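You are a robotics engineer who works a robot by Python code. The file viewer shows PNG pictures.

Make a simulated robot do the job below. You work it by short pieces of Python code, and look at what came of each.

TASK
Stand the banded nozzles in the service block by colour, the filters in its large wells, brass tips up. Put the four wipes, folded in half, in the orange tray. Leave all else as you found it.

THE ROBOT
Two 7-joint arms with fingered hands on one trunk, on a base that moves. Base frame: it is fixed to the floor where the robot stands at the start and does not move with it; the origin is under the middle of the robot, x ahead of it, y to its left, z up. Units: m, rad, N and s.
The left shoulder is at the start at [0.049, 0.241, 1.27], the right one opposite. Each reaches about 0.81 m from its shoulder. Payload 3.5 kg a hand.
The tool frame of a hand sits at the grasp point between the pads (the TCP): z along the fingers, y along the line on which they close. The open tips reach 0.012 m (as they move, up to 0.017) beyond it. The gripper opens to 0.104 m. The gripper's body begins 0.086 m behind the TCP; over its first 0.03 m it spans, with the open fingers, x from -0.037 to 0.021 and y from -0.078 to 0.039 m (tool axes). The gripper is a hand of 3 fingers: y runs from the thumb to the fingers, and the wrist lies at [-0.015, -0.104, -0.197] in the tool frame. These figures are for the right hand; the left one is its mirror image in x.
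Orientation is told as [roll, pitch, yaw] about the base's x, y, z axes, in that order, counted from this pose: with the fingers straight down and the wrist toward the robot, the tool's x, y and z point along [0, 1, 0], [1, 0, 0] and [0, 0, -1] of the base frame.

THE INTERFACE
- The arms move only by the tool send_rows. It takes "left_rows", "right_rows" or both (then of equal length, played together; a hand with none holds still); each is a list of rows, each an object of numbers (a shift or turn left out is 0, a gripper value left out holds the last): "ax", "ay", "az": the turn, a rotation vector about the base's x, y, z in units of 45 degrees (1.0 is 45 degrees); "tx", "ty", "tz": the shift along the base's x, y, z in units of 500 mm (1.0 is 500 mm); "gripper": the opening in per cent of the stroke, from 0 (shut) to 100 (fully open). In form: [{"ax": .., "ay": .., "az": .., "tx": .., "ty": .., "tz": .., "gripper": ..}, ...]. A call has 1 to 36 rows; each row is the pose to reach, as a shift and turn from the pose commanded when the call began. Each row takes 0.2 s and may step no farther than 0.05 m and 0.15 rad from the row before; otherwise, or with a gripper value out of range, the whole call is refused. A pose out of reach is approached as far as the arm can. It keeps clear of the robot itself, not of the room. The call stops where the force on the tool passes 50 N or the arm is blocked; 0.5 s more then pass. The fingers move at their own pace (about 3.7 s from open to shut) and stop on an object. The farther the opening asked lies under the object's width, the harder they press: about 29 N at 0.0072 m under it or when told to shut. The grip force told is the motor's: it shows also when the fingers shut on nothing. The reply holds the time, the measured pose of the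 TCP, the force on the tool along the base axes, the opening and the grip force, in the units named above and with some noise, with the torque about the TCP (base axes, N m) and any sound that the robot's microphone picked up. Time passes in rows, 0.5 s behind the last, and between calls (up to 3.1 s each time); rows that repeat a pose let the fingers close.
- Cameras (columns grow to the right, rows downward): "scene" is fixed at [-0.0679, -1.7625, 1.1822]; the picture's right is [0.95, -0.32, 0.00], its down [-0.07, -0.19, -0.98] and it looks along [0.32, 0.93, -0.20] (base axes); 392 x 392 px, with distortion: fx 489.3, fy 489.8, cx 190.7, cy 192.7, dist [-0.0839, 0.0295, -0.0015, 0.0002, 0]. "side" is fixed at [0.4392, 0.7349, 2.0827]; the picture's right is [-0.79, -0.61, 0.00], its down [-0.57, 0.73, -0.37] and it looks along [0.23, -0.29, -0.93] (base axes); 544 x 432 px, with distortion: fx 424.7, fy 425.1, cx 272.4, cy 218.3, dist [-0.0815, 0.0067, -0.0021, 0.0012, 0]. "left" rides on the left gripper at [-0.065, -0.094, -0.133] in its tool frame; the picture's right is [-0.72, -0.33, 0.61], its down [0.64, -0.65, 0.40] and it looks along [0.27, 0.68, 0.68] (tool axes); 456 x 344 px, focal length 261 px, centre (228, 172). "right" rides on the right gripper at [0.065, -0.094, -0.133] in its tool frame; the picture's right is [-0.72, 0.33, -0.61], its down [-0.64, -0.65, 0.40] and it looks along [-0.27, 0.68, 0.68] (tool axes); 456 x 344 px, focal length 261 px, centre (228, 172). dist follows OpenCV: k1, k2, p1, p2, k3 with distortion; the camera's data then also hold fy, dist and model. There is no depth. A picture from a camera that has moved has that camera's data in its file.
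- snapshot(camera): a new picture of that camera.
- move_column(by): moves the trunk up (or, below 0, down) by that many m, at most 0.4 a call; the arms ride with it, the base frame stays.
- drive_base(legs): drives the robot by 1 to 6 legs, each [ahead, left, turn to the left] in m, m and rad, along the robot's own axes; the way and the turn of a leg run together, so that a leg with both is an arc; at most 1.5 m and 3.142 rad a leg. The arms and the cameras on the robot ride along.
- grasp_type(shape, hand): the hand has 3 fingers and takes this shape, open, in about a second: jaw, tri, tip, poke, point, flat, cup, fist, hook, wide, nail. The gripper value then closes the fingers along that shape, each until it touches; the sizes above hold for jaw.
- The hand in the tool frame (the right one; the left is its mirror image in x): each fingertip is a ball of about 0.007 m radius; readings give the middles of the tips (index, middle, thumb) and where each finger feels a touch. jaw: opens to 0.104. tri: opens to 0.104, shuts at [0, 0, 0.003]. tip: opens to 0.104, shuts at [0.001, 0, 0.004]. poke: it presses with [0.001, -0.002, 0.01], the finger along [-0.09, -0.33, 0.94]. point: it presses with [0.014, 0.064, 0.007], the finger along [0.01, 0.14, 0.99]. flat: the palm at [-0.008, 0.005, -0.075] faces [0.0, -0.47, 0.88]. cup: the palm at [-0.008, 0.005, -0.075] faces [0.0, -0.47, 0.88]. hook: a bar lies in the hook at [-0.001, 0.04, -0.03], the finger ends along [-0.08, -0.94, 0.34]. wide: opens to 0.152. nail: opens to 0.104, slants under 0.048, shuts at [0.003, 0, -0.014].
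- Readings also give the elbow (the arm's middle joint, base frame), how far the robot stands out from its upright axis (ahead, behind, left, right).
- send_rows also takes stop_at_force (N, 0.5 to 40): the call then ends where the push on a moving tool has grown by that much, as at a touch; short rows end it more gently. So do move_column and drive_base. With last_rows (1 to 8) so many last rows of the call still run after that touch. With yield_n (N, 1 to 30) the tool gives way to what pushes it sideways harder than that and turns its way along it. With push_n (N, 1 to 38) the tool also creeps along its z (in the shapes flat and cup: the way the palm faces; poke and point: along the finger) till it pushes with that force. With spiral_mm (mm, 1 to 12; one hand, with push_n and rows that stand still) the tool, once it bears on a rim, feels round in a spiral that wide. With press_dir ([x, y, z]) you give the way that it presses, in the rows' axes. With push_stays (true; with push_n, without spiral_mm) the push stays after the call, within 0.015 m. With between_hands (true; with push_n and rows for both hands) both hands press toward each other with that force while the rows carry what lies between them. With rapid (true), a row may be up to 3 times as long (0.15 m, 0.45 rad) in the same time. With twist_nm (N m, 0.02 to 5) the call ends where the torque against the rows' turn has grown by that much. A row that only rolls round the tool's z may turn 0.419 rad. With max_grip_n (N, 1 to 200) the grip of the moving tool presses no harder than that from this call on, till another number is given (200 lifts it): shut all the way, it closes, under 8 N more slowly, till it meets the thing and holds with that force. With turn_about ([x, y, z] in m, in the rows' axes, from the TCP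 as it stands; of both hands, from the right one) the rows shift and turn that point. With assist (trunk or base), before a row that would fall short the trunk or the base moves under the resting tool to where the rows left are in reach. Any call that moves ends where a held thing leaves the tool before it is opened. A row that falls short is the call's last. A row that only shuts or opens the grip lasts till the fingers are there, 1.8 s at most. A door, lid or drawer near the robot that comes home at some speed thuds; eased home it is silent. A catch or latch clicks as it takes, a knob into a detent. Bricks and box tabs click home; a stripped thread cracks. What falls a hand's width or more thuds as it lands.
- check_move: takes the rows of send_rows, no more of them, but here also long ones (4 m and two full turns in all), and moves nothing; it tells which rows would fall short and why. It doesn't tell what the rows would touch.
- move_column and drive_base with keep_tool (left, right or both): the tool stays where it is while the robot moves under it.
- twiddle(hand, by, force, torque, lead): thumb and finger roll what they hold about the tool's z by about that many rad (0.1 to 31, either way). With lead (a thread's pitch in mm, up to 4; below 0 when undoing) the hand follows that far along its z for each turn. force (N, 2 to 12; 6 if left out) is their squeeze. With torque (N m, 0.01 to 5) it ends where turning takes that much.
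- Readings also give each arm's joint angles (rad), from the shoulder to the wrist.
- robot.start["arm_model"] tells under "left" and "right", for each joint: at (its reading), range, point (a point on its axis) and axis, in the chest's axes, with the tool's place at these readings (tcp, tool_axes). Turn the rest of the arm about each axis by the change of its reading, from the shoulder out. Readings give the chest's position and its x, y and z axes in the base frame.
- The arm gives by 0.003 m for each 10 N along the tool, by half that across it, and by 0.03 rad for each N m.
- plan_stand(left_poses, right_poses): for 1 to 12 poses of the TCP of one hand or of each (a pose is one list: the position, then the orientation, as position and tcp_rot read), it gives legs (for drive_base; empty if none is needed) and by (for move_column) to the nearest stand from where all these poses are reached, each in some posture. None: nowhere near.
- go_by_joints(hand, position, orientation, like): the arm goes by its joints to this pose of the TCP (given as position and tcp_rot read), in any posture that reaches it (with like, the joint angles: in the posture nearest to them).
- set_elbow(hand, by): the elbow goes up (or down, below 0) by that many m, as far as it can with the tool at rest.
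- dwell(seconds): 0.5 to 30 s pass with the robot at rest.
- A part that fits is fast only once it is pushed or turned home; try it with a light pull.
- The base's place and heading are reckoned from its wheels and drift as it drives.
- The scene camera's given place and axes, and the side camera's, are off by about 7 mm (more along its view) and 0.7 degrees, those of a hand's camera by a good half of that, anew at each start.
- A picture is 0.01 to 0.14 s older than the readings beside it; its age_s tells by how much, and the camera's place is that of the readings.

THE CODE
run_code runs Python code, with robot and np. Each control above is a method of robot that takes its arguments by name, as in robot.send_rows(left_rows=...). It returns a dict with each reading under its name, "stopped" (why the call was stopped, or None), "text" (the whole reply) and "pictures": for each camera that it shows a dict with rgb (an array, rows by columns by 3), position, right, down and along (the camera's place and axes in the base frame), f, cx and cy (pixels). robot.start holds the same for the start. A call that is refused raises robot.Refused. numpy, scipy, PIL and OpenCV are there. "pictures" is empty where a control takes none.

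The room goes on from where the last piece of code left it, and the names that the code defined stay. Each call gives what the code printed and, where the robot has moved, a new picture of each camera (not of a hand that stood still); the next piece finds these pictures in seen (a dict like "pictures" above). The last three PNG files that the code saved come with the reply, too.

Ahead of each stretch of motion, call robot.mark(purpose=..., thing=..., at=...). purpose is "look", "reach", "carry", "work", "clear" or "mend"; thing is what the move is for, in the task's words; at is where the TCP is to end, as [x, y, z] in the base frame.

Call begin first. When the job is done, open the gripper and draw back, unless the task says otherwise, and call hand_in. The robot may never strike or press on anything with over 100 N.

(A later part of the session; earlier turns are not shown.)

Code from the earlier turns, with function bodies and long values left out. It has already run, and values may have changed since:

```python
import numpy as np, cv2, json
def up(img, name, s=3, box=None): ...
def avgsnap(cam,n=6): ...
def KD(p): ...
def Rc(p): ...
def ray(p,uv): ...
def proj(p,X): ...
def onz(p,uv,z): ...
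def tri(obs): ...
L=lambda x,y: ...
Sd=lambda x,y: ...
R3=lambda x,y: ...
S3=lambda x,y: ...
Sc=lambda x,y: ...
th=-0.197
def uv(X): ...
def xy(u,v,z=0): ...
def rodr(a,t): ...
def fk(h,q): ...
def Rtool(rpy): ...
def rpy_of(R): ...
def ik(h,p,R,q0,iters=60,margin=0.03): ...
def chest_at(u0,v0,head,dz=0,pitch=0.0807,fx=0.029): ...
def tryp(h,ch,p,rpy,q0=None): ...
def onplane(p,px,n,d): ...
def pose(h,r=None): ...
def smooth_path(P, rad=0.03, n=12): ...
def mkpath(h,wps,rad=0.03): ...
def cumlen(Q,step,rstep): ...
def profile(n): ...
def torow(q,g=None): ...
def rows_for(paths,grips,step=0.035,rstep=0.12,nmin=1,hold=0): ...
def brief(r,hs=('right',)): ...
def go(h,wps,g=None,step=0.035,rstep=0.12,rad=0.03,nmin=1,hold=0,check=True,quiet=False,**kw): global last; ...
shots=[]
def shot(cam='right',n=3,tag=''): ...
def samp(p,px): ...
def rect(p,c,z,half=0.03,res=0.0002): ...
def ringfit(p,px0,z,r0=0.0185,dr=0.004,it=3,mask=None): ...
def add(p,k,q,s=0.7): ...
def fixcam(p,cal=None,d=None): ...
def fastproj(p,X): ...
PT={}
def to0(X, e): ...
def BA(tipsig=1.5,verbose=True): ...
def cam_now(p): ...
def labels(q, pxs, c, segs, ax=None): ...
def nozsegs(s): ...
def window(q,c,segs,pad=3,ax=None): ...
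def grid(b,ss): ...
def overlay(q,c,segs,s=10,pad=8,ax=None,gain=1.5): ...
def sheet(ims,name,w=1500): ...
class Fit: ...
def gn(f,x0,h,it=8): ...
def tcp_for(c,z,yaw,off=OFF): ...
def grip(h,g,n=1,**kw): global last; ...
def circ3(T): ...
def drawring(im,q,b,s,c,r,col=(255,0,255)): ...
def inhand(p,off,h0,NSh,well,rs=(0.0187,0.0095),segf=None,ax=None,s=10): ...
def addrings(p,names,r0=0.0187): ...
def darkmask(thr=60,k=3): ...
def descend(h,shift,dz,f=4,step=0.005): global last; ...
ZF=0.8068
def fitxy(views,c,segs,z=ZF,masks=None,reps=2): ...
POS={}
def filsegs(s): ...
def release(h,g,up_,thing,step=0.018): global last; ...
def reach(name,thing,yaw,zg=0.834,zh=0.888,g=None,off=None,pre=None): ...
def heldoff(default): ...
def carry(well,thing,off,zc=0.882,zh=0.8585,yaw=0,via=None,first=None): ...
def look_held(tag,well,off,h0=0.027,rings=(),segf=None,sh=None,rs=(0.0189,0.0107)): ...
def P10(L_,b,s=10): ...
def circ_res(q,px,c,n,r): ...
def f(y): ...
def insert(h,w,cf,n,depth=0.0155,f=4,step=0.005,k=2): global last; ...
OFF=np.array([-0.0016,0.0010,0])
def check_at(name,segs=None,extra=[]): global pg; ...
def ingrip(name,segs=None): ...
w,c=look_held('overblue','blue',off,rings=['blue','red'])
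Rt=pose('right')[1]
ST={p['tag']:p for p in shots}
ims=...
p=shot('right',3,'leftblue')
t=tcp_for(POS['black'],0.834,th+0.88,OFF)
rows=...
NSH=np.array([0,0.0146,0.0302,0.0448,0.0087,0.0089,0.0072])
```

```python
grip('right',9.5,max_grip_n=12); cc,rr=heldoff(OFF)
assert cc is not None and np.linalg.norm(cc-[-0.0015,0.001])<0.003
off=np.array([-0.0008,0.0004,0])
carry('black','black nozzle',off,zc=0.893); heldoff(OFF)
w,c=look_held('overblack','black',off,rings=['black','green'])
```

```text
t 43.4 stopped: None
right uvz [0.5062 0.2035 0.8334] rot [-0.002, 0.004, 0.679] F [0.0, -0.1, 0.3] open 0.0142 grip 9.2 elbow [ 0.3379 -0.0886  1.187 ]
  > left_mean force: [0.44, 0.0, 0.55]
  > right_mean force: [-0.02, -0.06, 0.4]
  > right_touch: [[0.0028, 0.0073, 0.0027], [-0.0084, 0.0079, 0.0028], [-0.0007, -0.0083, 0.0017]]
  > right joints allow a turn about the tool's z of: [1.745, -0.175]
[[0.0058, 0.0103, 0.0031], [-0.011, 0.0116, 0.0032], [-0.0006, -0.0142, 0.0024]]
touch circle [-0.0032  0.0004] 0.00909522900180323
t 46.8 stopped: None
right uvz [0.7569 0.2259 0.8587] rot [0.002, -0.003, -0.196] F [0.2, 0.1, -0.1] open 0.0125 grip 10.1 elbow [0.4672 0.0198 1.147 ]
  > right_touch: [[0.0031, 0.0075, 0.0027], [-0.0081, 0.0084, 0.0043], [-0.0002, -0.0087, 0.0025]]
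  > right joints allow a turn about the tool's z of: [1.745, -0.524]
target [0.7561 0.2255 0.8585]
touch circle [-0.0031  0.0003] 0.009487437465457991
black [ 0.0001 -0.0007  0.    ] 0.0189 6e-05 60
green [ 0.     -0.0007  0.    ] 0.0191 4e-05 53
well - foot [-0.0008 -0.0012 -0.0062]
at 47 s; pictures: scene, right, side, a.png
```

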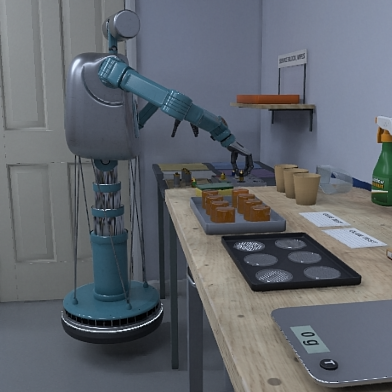

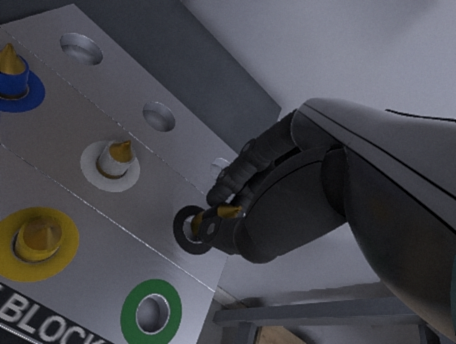

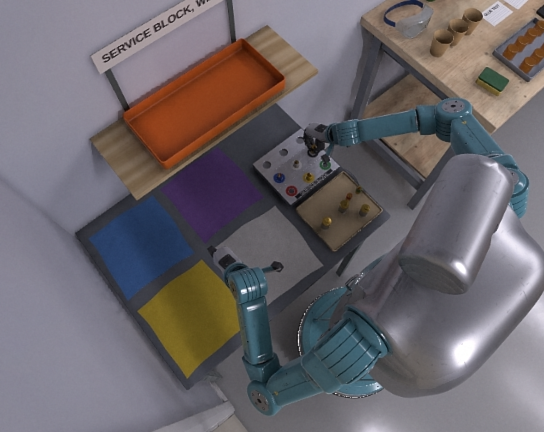

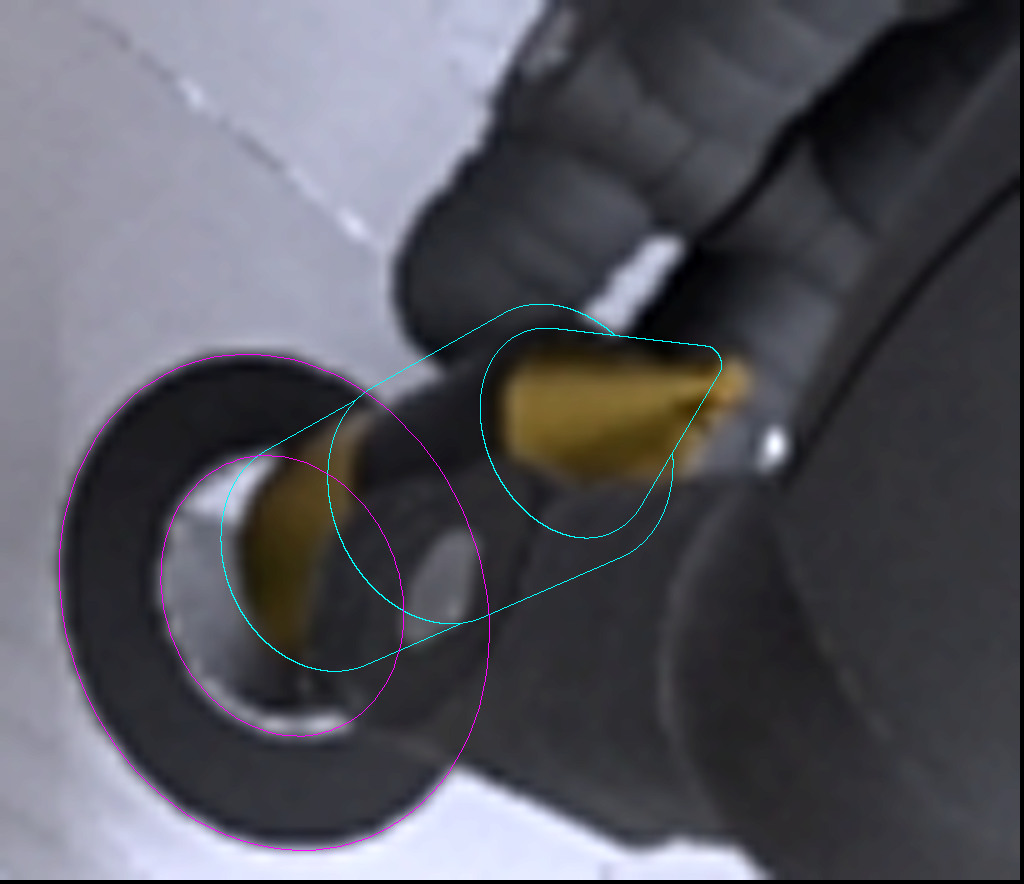

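```python
def adj(c,dfoot,dtip,H=0.0448):
    p=shots[-1];q=cam_now(p)
    f_=onz(q,fastproj(q,c)+dfoot,c[2]); ct=c+[0,0,H]; t_=onz(q,fastproj(q,ct)+dtip,ct[2])
    n=(t_-f_);n/=np.linalg.norm(n); print('foot in tool',p['Rt'].T@(f_-p['tcp']),'axis',uv(n),'well-foot',uv(w-f_)); return f_,n
cf,n=adj(c,(1.7,0.8),(2.4,1.7))
insert('right',w,cf,n,depth=0.0135,f=5,k=1)
```

```text
foot in tool [-0.0023  0.0007  0.027 ] axis [-0.0032 -0.0119  0.9999] well-foot [-0.0012  0.0003 -0.0062]
t 48.3 stopped: None
right uvz [0.7557 0.2266 0.8408] rot [-0.012, -0.005, -0.197] F [-0.5, -0.3, 3.9] open 0.0128 grip 11.7 elbow [0.4668 0.0269 1.137 ]
  > right_touch: [[0.0017, 0.0069, 0.0049], [-0.0087, 0.0081, 0.0039], [-0.001, -0.008, 0.0024]]
  > right joints allow a turn about the tool's z of: [1.745, -0.524]
foot now [0.7565 0.224  0.8138] rel. well [-0.     -0.     -0.0117]
at 48 s; pictures: scene, right, side
```

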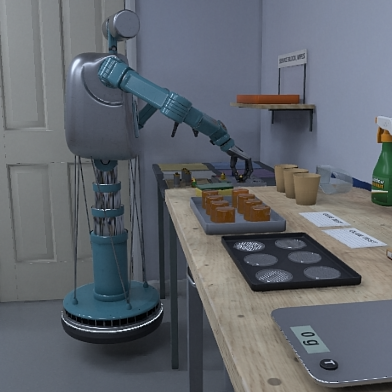

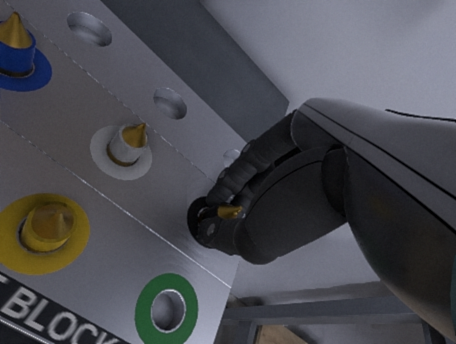

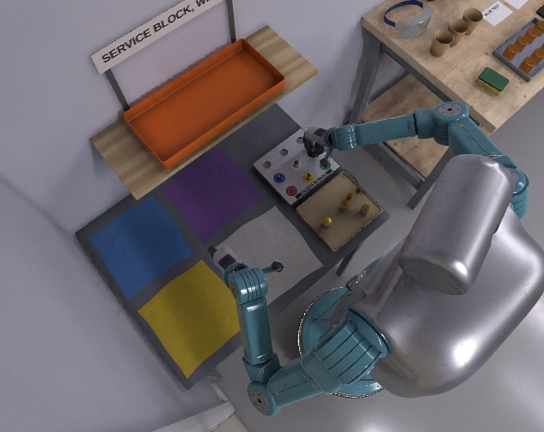

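```python
release('right',31,0.04,'black nozzle')
p=shot('right',3,'leftblack'); im1=cv2.resize(p['rgb'][150:300,120:300],None,fx=4,fy=4,interpolation=cv2.INTER_CUBIC)
reach('green','green nozzle',0.1,zh=0.884)
check_at('green',extra=[im1])
```

```text
t 51.2 stopped: None
right uvz [0.7549 0.2267 0.8794] rot [-0.012, -0.004, -0.197] F [-0.4, 0.5, -0.5] open 0.0296 grip 0.1 elbow [0.4679 0.0159 1.153 ]
  > right joints allow a turn about the tool's z of: [1.745, -0.698]
t 53.8 stopped: None
right uvz [0.5538 0.2038 0.833 ] rot [-0.002, 0.005, -0.092] F [-0.3, -0.1, 0.5] open 0.0296 grip 0.1 elbow [ 0.3651 -0.0617  1.145 ]
  > right joints allow a turn about the tool's z of: [1.745, -1.047]
target [0.5543 0.2038 0.834 ]
fit shift [0.0003 0.0002 0.    ] in tool [-0.0015  0.0019  0.0262]
at 54 s; pictures: scene, right, side, a.png
```

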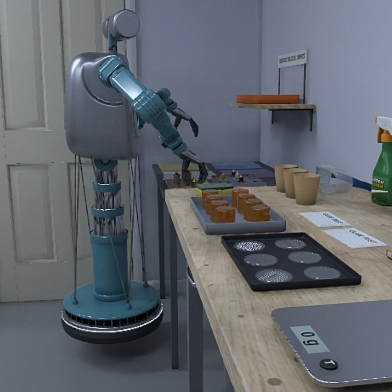

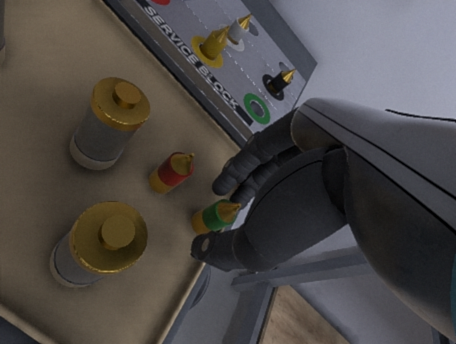

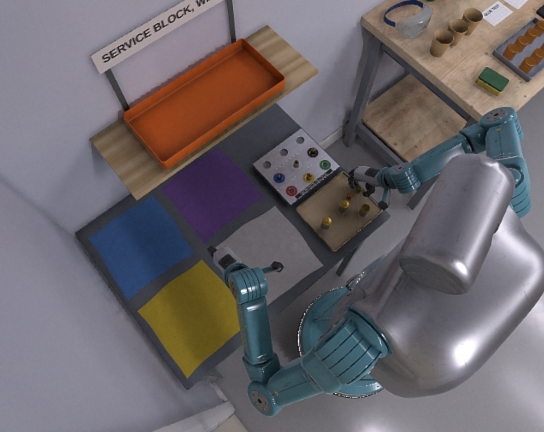

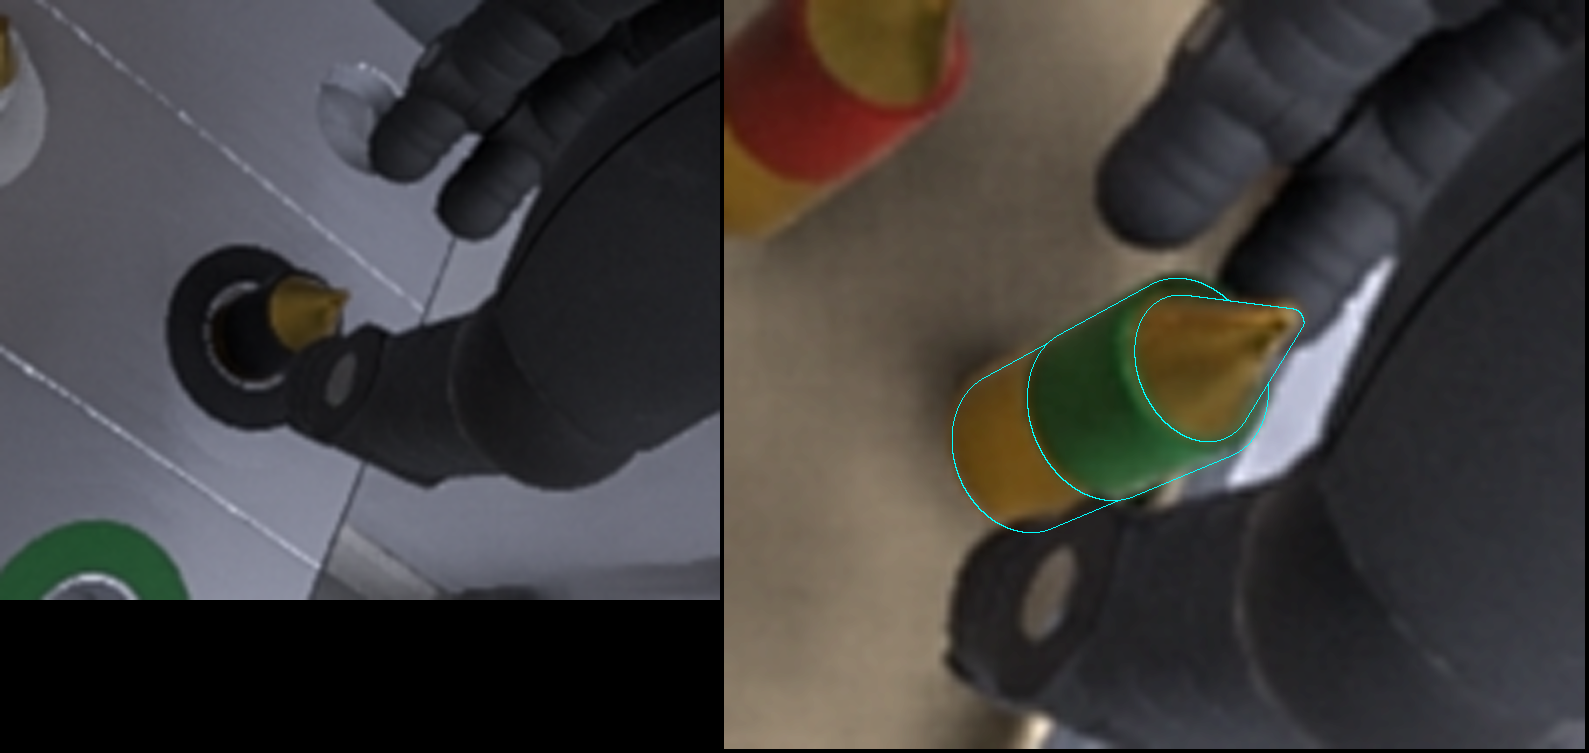

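```python
grip('right',9.5,max_grip_n=12); cc,rr=heldoff(OFF)
assert cc is not None and np.linalg.norm(cc-[-0.0015,0.001])<0.003
off=np.array([-0.0014,0.0008,0])
carry('green','green nozzle',off,zc=0.88); heldoff(OFF)
w,c=look_held('overgreen','green',off,rings=['green','yellow'])
```

```text
t 54.9 stopped: None
right uvz [0.5541 0.2041 0.8335] rot [-0.002, 0.003, -0.092] F [-0.3, 0.2, 0.9] open 0.011 grip 6.9 elbow [ 0.3651 -0.0617  1.145 ]
  > left_mean force: [0.12, -0.06, 0.13]
  > right_mean force: [-0.23, 0.04, 0.76]
  > right_touch: [[0.0034, 0.0079, 0.0037], [-0.0075, 0.0082, 0.0044], [-0.0012, -0.0084, 0.003]]
  > right joints allow a turn about the tool's z of: [1.745, -1.047]
[[0.0059, 0.0125, 0.003], [-0.0111, 0.0136, 0.0036], [-0.0002, -0.0138, 0.0034]]
touch circle [-0.0023  0.0007] 0.009156754720814024
t 57.4 stopped: None
right uvz [0.6937 0.2257 0.8583] rot [-0.002, -0.002, -0.199] F [-0.5, 0.2, -0.3] open 0.0125 grip 9.7 elbow [ 0.4393 -0.0092  1.143 ]
  > right_touch: [[0.0033, 0.0071, 0.0026], [-0.0087, 0.0084, 0.0036], [-0.0009, -0.0084, 0.0027]]
  > right joints allow a turn about the tool's z of: [2.618, -0.698]
target [0.6938 0.2261 0.8585]
touch circle [-0.0035  0.0006] 0.009376090124322663
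green [-0.0002 -0.0002  0.    ] 0.0189 5e-05 58
yellow [-0.0004 -0.0003  0.    ] 0.0189 7e-05 71
well - foot [-0.0003  0.0002 -0.0058]
at 57 s; pictures: scene, right, side, a.png
```

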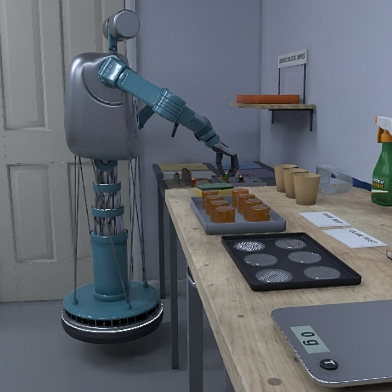

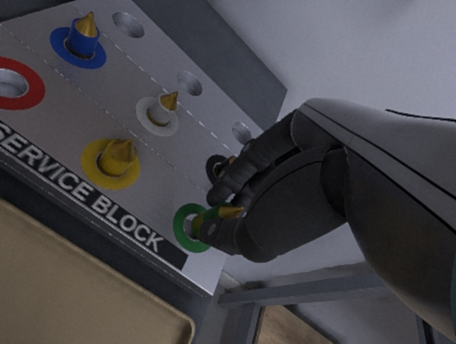

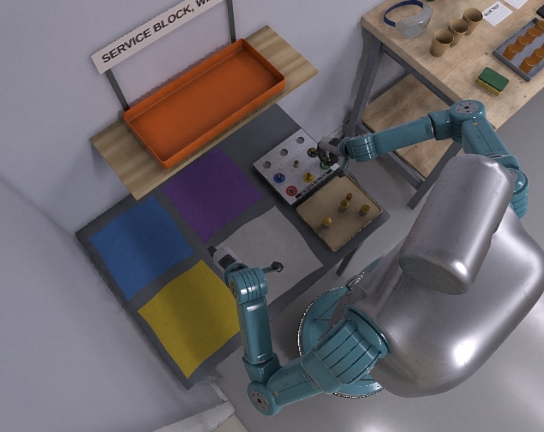

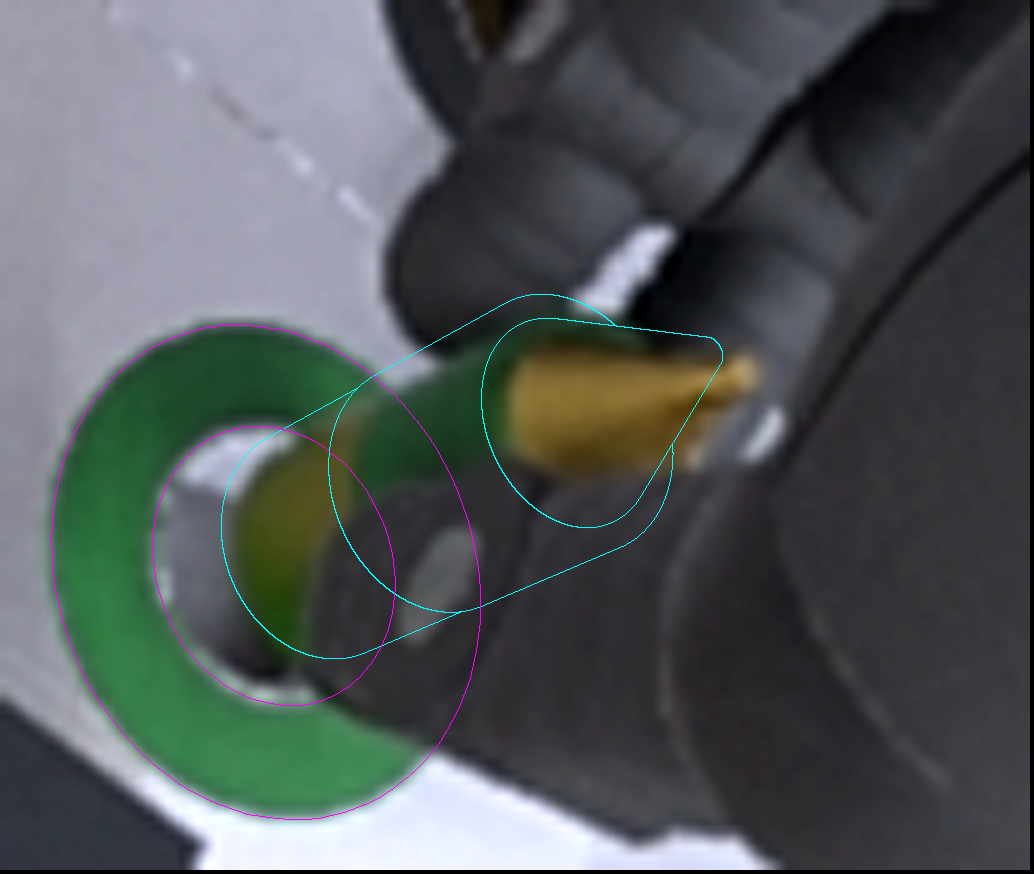

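```python
cf,n=adj(c,(1.2,1.2),(3.0,1.8))
insert('right',w,cf,n,depth=0.0135,f=5,k=1)
```

```text
foot in tool [-0.0027  0.0006  0.027 ] axis [ 0.0145 -0.0266  0.9995] well-foot [-0.0001  0.0015 -0.0058]
t 58.7 stopped: None
right uvz [0.6941 0.2285 0.8404] rot [-0.023, -0.014, -0.199] F [-0.5, 0.1, 2.5] open 0.0125 grip 10.0 elbow [ 0.4407 -0.0008  1.132 ]
  > right_touch: [[0.003, 0.0072, 0.0035], [-0.009, 0.0081, 0.0029], [-0.0015, -0.0082, 0.0028]]
  > right joints allow a turn about the tool's z of: [2.443, -0.698]
foot now [0.6951 0.2252 0.8135] rel. well [ 0.0008  0.0007 -0.012 ]
at 59 s; pictures: scene, right, side
```

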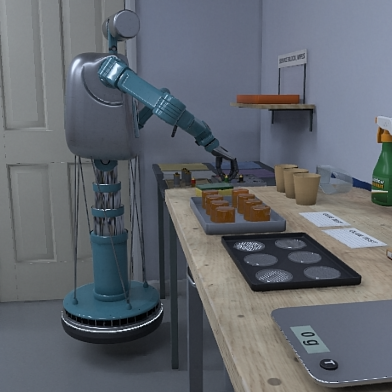

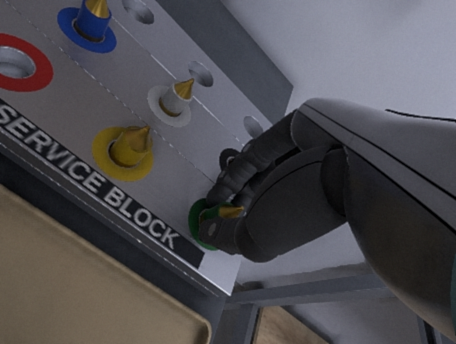

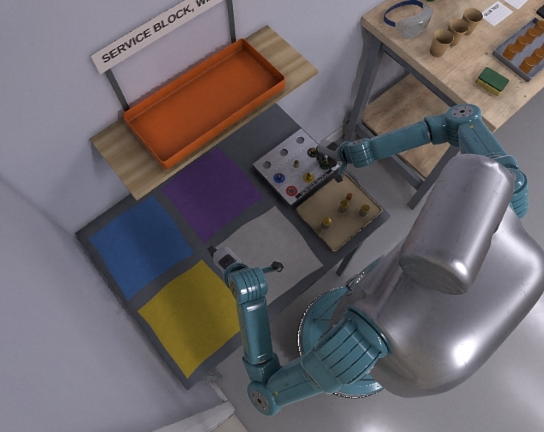

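```python
ST={p['tag']:p for p in shots}
x=fitxy([ST['atblue'],ST['atgreen']],POS['red'],nozsegs(NSH));print(uv(x));POS['red']=x
release('right',31,0.04,'green nozzle')
p=shot('right',3,'leftgreen'); im1=cv2.resize(p['rgb'][150:300,120:300],None,fx=4,fy=4,interpolation=cv2.INTER_CUBIC)
reach('red','red nozzle',0.5,zh=0.888)
check_at('red',extra=[im1])
```

```text
[0.5578 0.2452 0.    ]
t 61.1 stopped: None
right uvz [0.6935 0.2276 0.8791] rot [-0.023, -0.014, -0.199] F [-0.2, 0.4, -0.3] open 0.0333 grip 0.0 elbow [ 0.4407 -0.011   1.147 ]
  > right joints allow a turn about the tool's z of: [2.269, -0.698]
t 63.2 stopped: None
right uvz [0.556  0.2468 0.8339] rot [-0.007, 0.0, 0.304] F [-0.5, 0.1, 0.6] open 0.0333 grip 0.1 elbow [ 0.381  -0.0545  1.146 ]
  > right joints allow a turn about the tool's z of: [1.396, -0.698]
target [0.5562 0.2462 0.834 ]
fit shift [-0.      0.0003  0.    ] in tool [-0.0017  0.0009  0.0271]
at 63 s; pictures: scene, right, side, a.png
```

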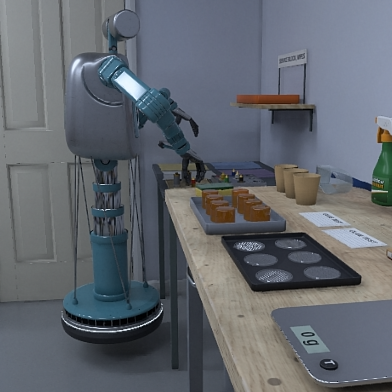

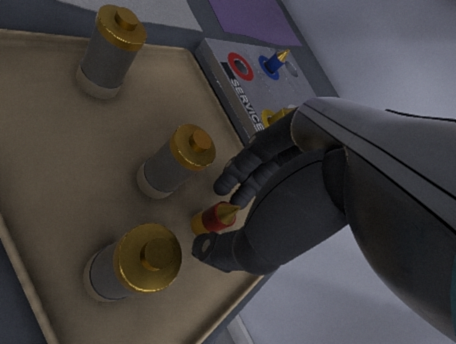

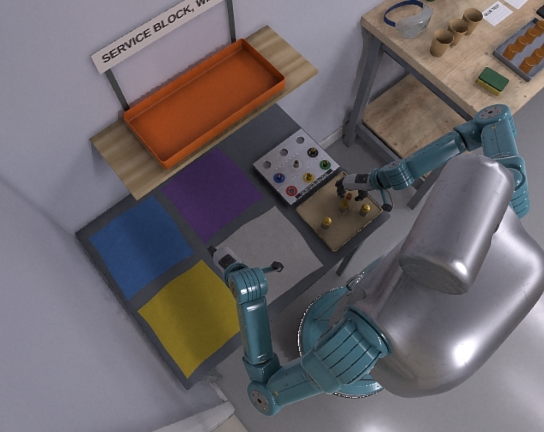

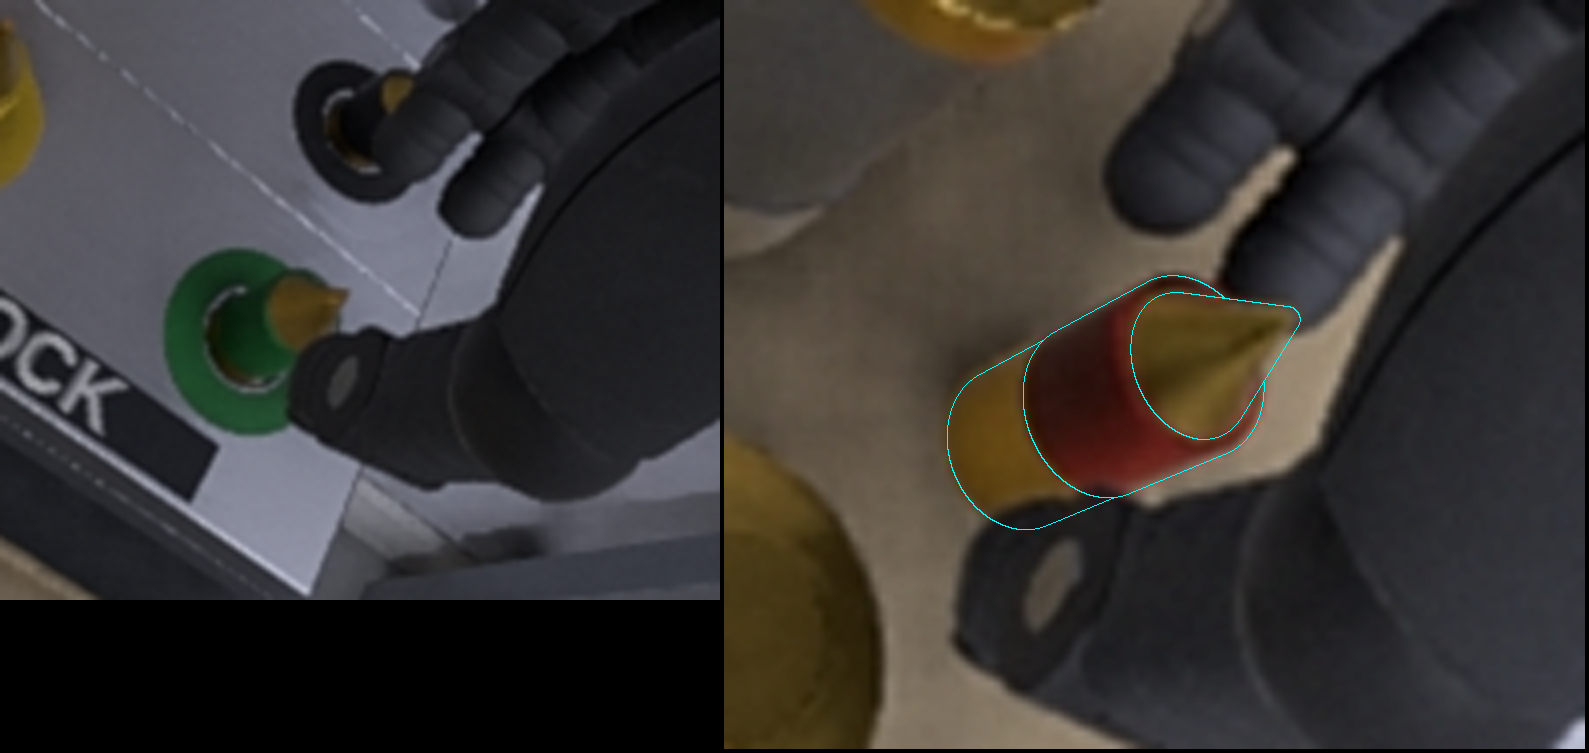

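```python
grip('right',9.5,max_grip_n=12); cc,rr=heldoff(OFF)
assert cc is not None and np.linalg.norm(cc-[-0.0015,0.001])<0.003
off=np.array([-0.0022,0.0006,0])
carry('red','red nozzle',off,zc=0.892); heldoff(OFF)
w,c=look_held('overred','red',off,rings=['red','yellow'])
```

```text
t 64.9 stopped: None
right uvz [0.5561 0.2466 0.8342] rot [-0.007, 0.0, 0.302] F [-0.3, 0.1, 0.3] open 0.0136 grip 11.7 elbow [ 0.381  -0.0545  1.146 ]
  > left_mean force: [-0.03, 0.34, 0.52]
  > right_mean force: [-0.32, 0.27, 0.51]
  > right_touch: [[0.0045, 0.0096, 0.0031], [-0.0073, 0.0085, 0.003], [-0.0007, -0.0067, 0.0015]]
  > right joints allow a turn about the tool's z of: [1.396, -0.698]
[[0.0071, 0.0119, 0.0034], [-0.0106, 0.0131, 0.0039], [-0.0001, -0.0116, 0.002]]
touch circle [-0.0008  0.0023] 0.00900236409720427
t 67.8 stopped: None
right uvz [0.6951 0.3768 0.8586] rot [0.004, 0.0, -0.194] F [-0.4, -0.1, 0.0] open 0.0136 grip 12.1 elbow [0.4899 0.1049 1.109 ]
  > right_touch: [[0.0032, 0.0076, 0.0032], [-0.0077, 0.0094, 0.0036], [-0.0014, -0.0069, 0.0027]]
  > right joints allow a turn about the tool's z of: [1.745, -1.047]
target [0.6946 0.3768 0.8585]
touch circle [-0.0034  0.0017] 0.008828352496356835
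red [ 0.0003 -0.0002  0.    ] 0.0189 6e-05 60
yellow [ 0.0001 -0.0002  0.    ] 0.0188 0.00019 64
well - foot [-0.0002 -0.0004 -0.0061]
at 68 s; pictures: scene, right, side, a.png
```

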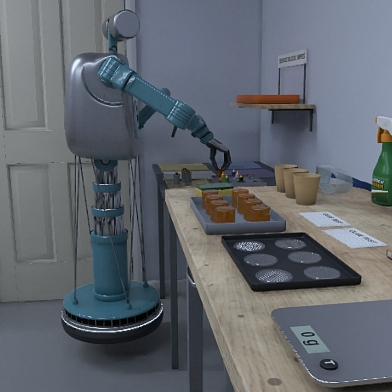

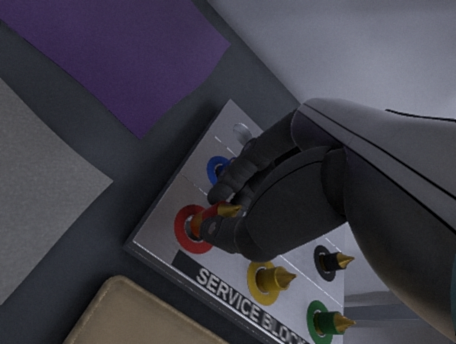

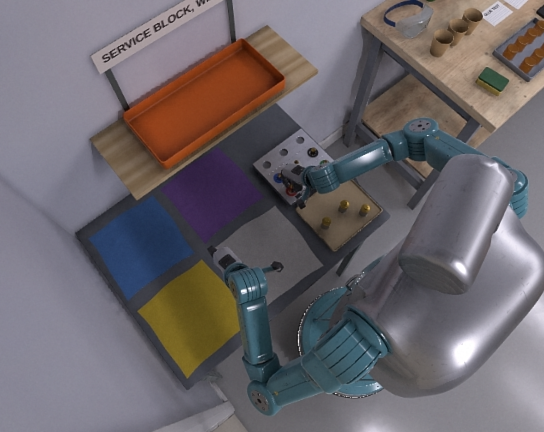

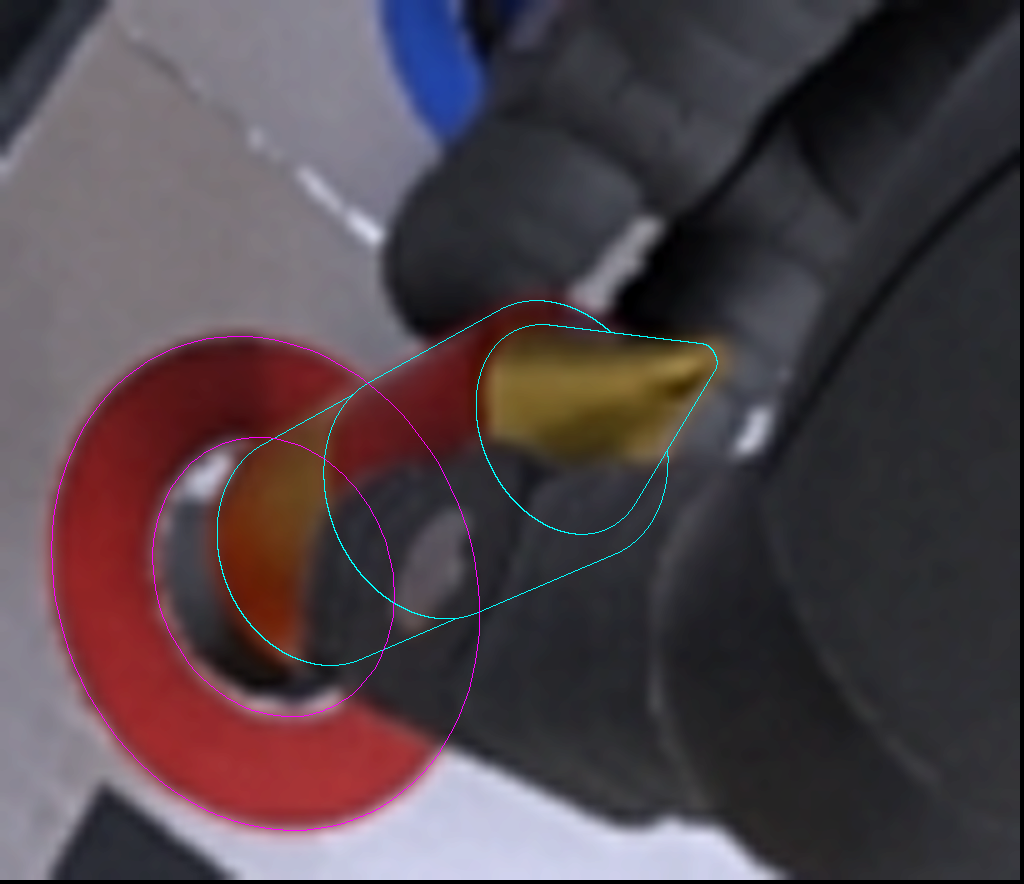

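```python
cf,n=adj(c,(-0.3,0.3),(0.8,0.0))
insert('right',w,cf,n,depth=0.0135,f=5,k=1)
for p in shots: p['ep']=1
ST={p['tag']:p for p in shots}
FS=np.array([0.0085,0.048,0.0535,0.059,0.0138,0.0134,0.014,0.0055])
fv={'f3':['atred','atblack','atyellow'],'f2':['atred','atgreen','atblue'],'f1':['atred','atblack','atgreen']}
ims=[]
for n_,vs in fv.items():
    vs=[ST[t_] for t_ in vs]; x=np.r_[POS[n_][:2],FS]
    for rep in range(2):
        fs=[Fit(cam_now(p),np.r_[x[:2],ZF],filsegs(np.r_[x[2:9],FS[7]]),ss=3,maskf=darkmask(30)) for p in vs]
        x[:9]=gn(lambda y:np.concatenate([f_.res(np.r_[y[:2],ZF],filsegs(np.r_[y[2:9],FS[7]])) for f_ in fs]),x[:9],0.0003,6)
    print(n_,uv(x[:2]),x[2:]); POS[n_]=x[:2]
    ims+=[overlay(cam_now(p),np.r_[x[:2],ZF],filsegs(x[2:]),4,4) for p in vs]
sheet(ims,'a.png')
ims=[]
for t_,ks in (('overblack',['w1','w2']),('overwhite',['w1']),('overblue',['w3']),('overgreen',['w1','w2','w3']),('overyellow',['w1'])):
    for k in ks:
        im=np.clip(rect(cam_now(ST[t_]),PT[k],PT[k][2],0.02,0.0001)*1.6,0,255).astype(np.uint8); cv2.circle(im,(200,200),155,(255,0,255),1); cv2.putText(im,t_+k,(5,20),0,0.6,(255,255,0)); ims.append(im)
sheet(ims,'b.png',1650)
```

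```text
foot in tool [-0.0021  0.0002  0.027 ] axis [ 0.0175 -0.0143  0.9997] well-foot [ 0.0001 -0.0005 -0.0061]
t 69.6 stopped: stopped in row 5 (right hand): the force on the tool changed by as much as was asked; the commanded pose now lies on the row's line, as far along as the tool got
right uvz [0.6949 0.3772 0.8418] rot [-0.007, -0.017, -0.192] F [-0.2, -0.1, 1.3] open 0.0139 grip 11.8 elbow [0.4858 0.1102 1.1   ]
  > right_touch: [[0.003, 0.0079, 0.0036], [-0.0074, 0.0082, 0.0031], [-0.0007, -0.0073, 0.0016]]
  > right joints allow a turn about the tool's z of: [1.571, -1.047]
  > stopped in row 5 (right hand): the force on the tool changed by as much as was asked; the commanded pose now lies on the row's line, as far along as the tool got
foot now [0.6956 0.3749 0.8148] rel. well [ 0.0002  0.0006 -0.0107]
f3 [0.5368 0.3717 0.    ] [0.0106 0.0474 0.0535 0.0598 0.0132 0.0129 0.0134 0.0055]
f2 [0.5413 0.2895 0.    ] [0.0115 0.0475 0.0542 0.0595 0.0139 0.0136 0.0133 0.0055]
f1 [0.4892 0.2486 0.    ] [0.011  0.0475 0.0547 0.0603 0.0141 0.0137 0.0133 0.0055]
at 70 s; pictures: scene, right, side, a.png, b.png
```

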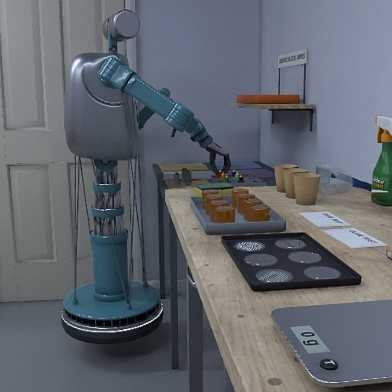

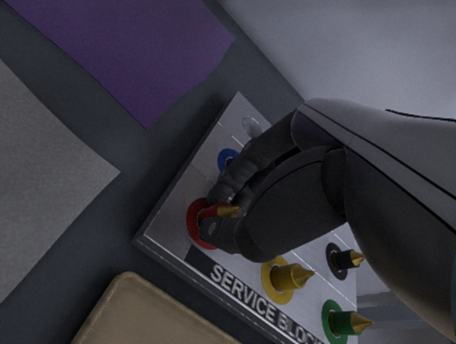

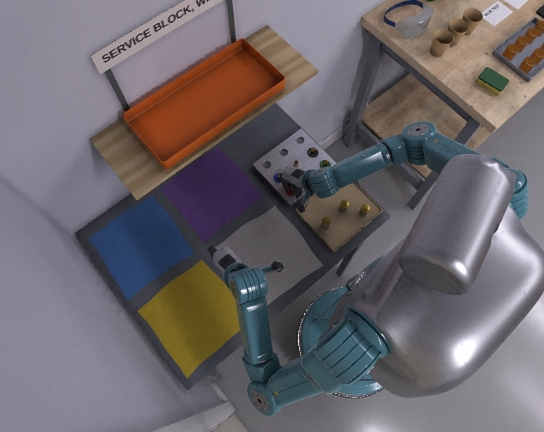

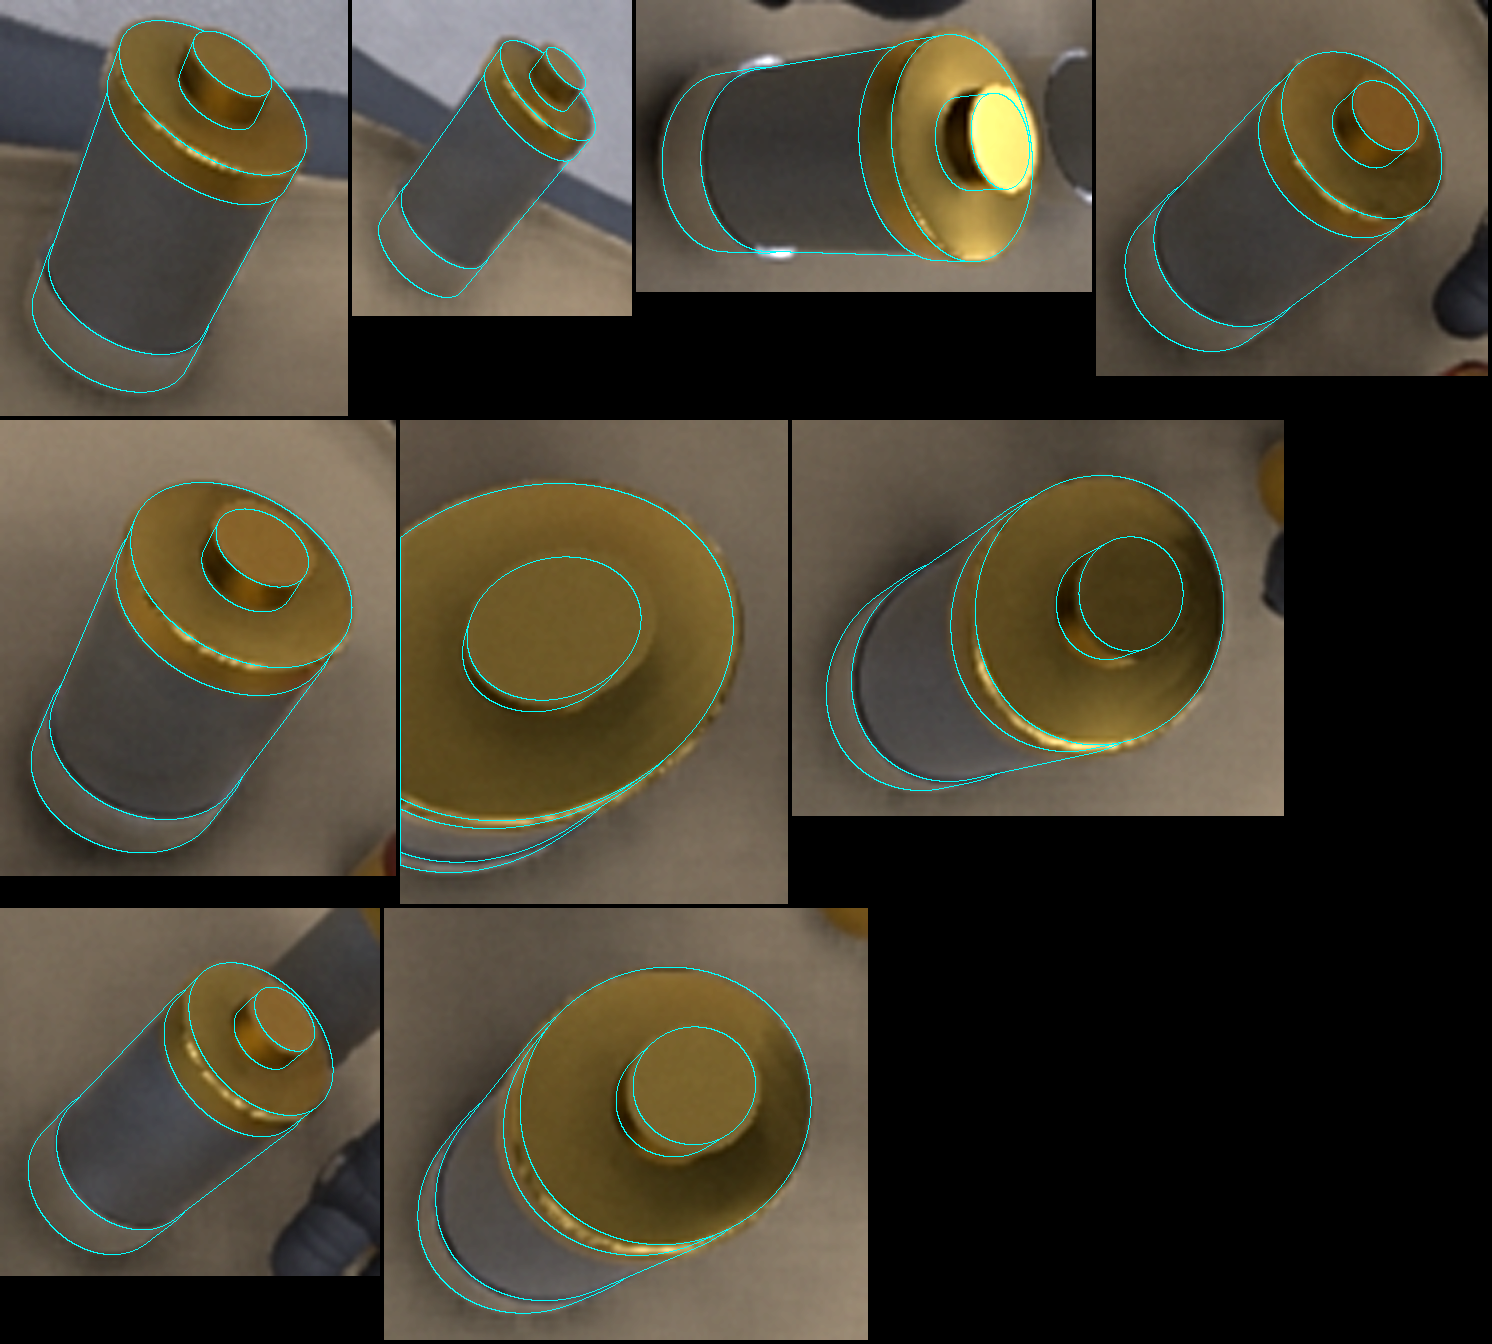

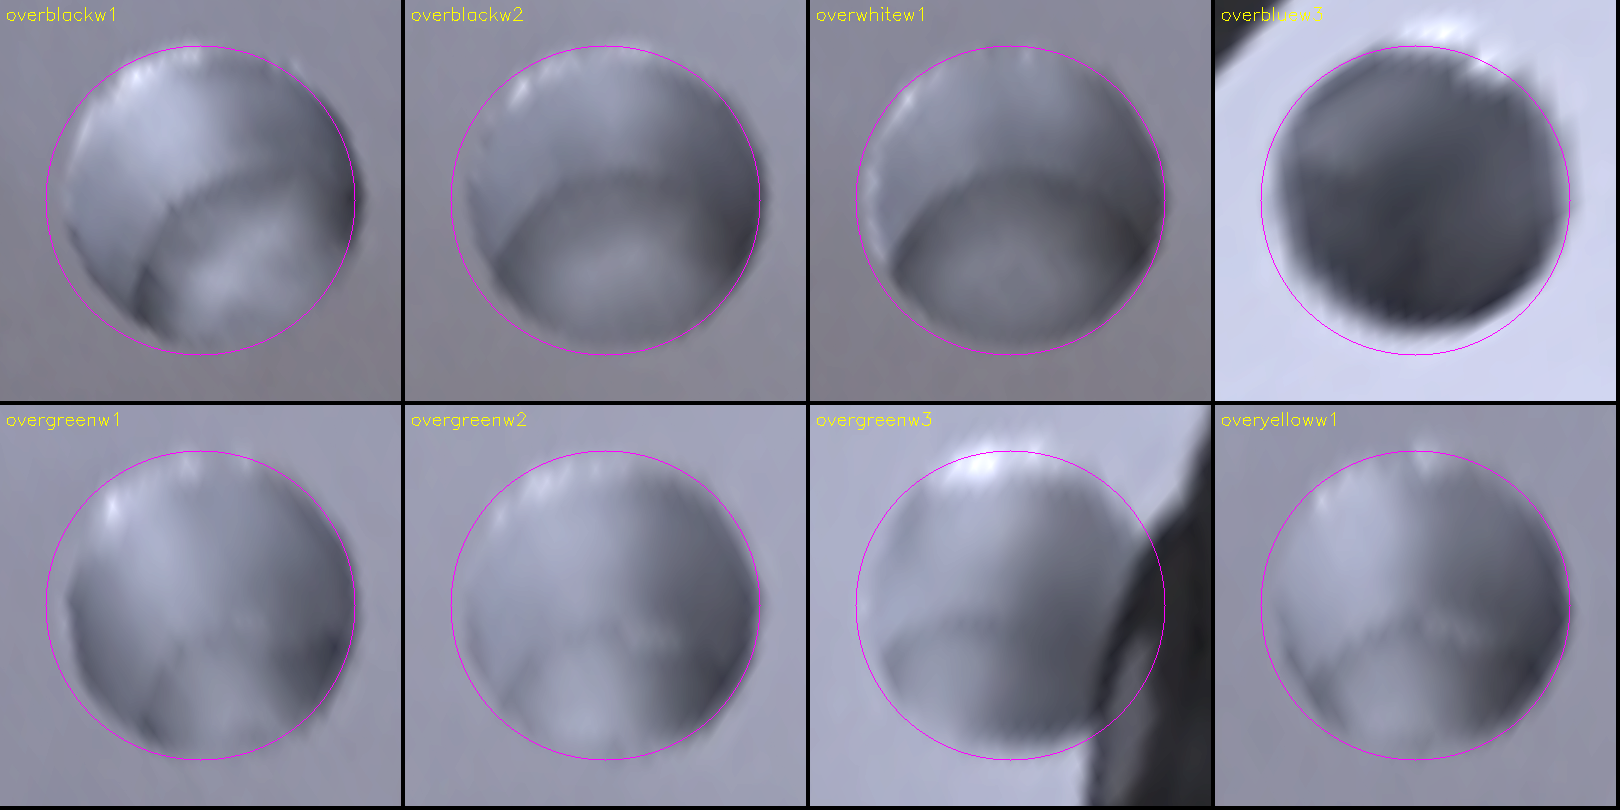

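```python
FS=np.array([0.011,0.0475,0.054,0.060,0.0138,0.0135,0.0136,0.0057])
for k,v_,u_ in (('w1',0.3745,0.8216),('w2',0.2996,0.8214),('w3',0.2246,0.8211)): PT[k]=xy(u_,v_,0.8255)
release('right',33,0.043,'red nozzle')
p=shot('right',3,'leftred'); im1=cv2.resize(p['rgb'][150:300,120:300],None,fx=4,fy=4,interpolation=cv2.INTER_CUBIC)
OFFF=np.array([-0.0016,0.0008,0])
reach('f3','filter',0.0,zg=0.851,zh=0.896,g=42,off=OFFF)
check_at('f3',segs=filsegs(FS),extra=[im1])
```

```text
t 72.0 stopped: None
right uvz [0.6947 0.3762 0.8847] rot [-0.007, -0.017, -0.192] F [0.0, 0.3, 0.0] open 0.0351 grip 0.0 elbow [0.4929 0.1004 1.115 ]
  > right joints allow a turn about the tool's z of: [1.92, -1.047]
t 74.3 stopped: None
right uvz [0.5361 0.3738 0.8508] rot [-0.002, -0.003, -0.201] F [-0.7, 0.2, 0.2] open 0.0444 grip 0.0 elbow [0.4478 0.0812 1.07  ]
  > right joints allow a turn about the tool's z of: [0.524, -1.571]
target [0.536  0.3733 0.851 ]
fit shift [-0.0002  0.0004  0.    ] in tool [-0.0016  0.0003  0.044 ]
at 74 s; pictures: scene, right, side, a.png
```

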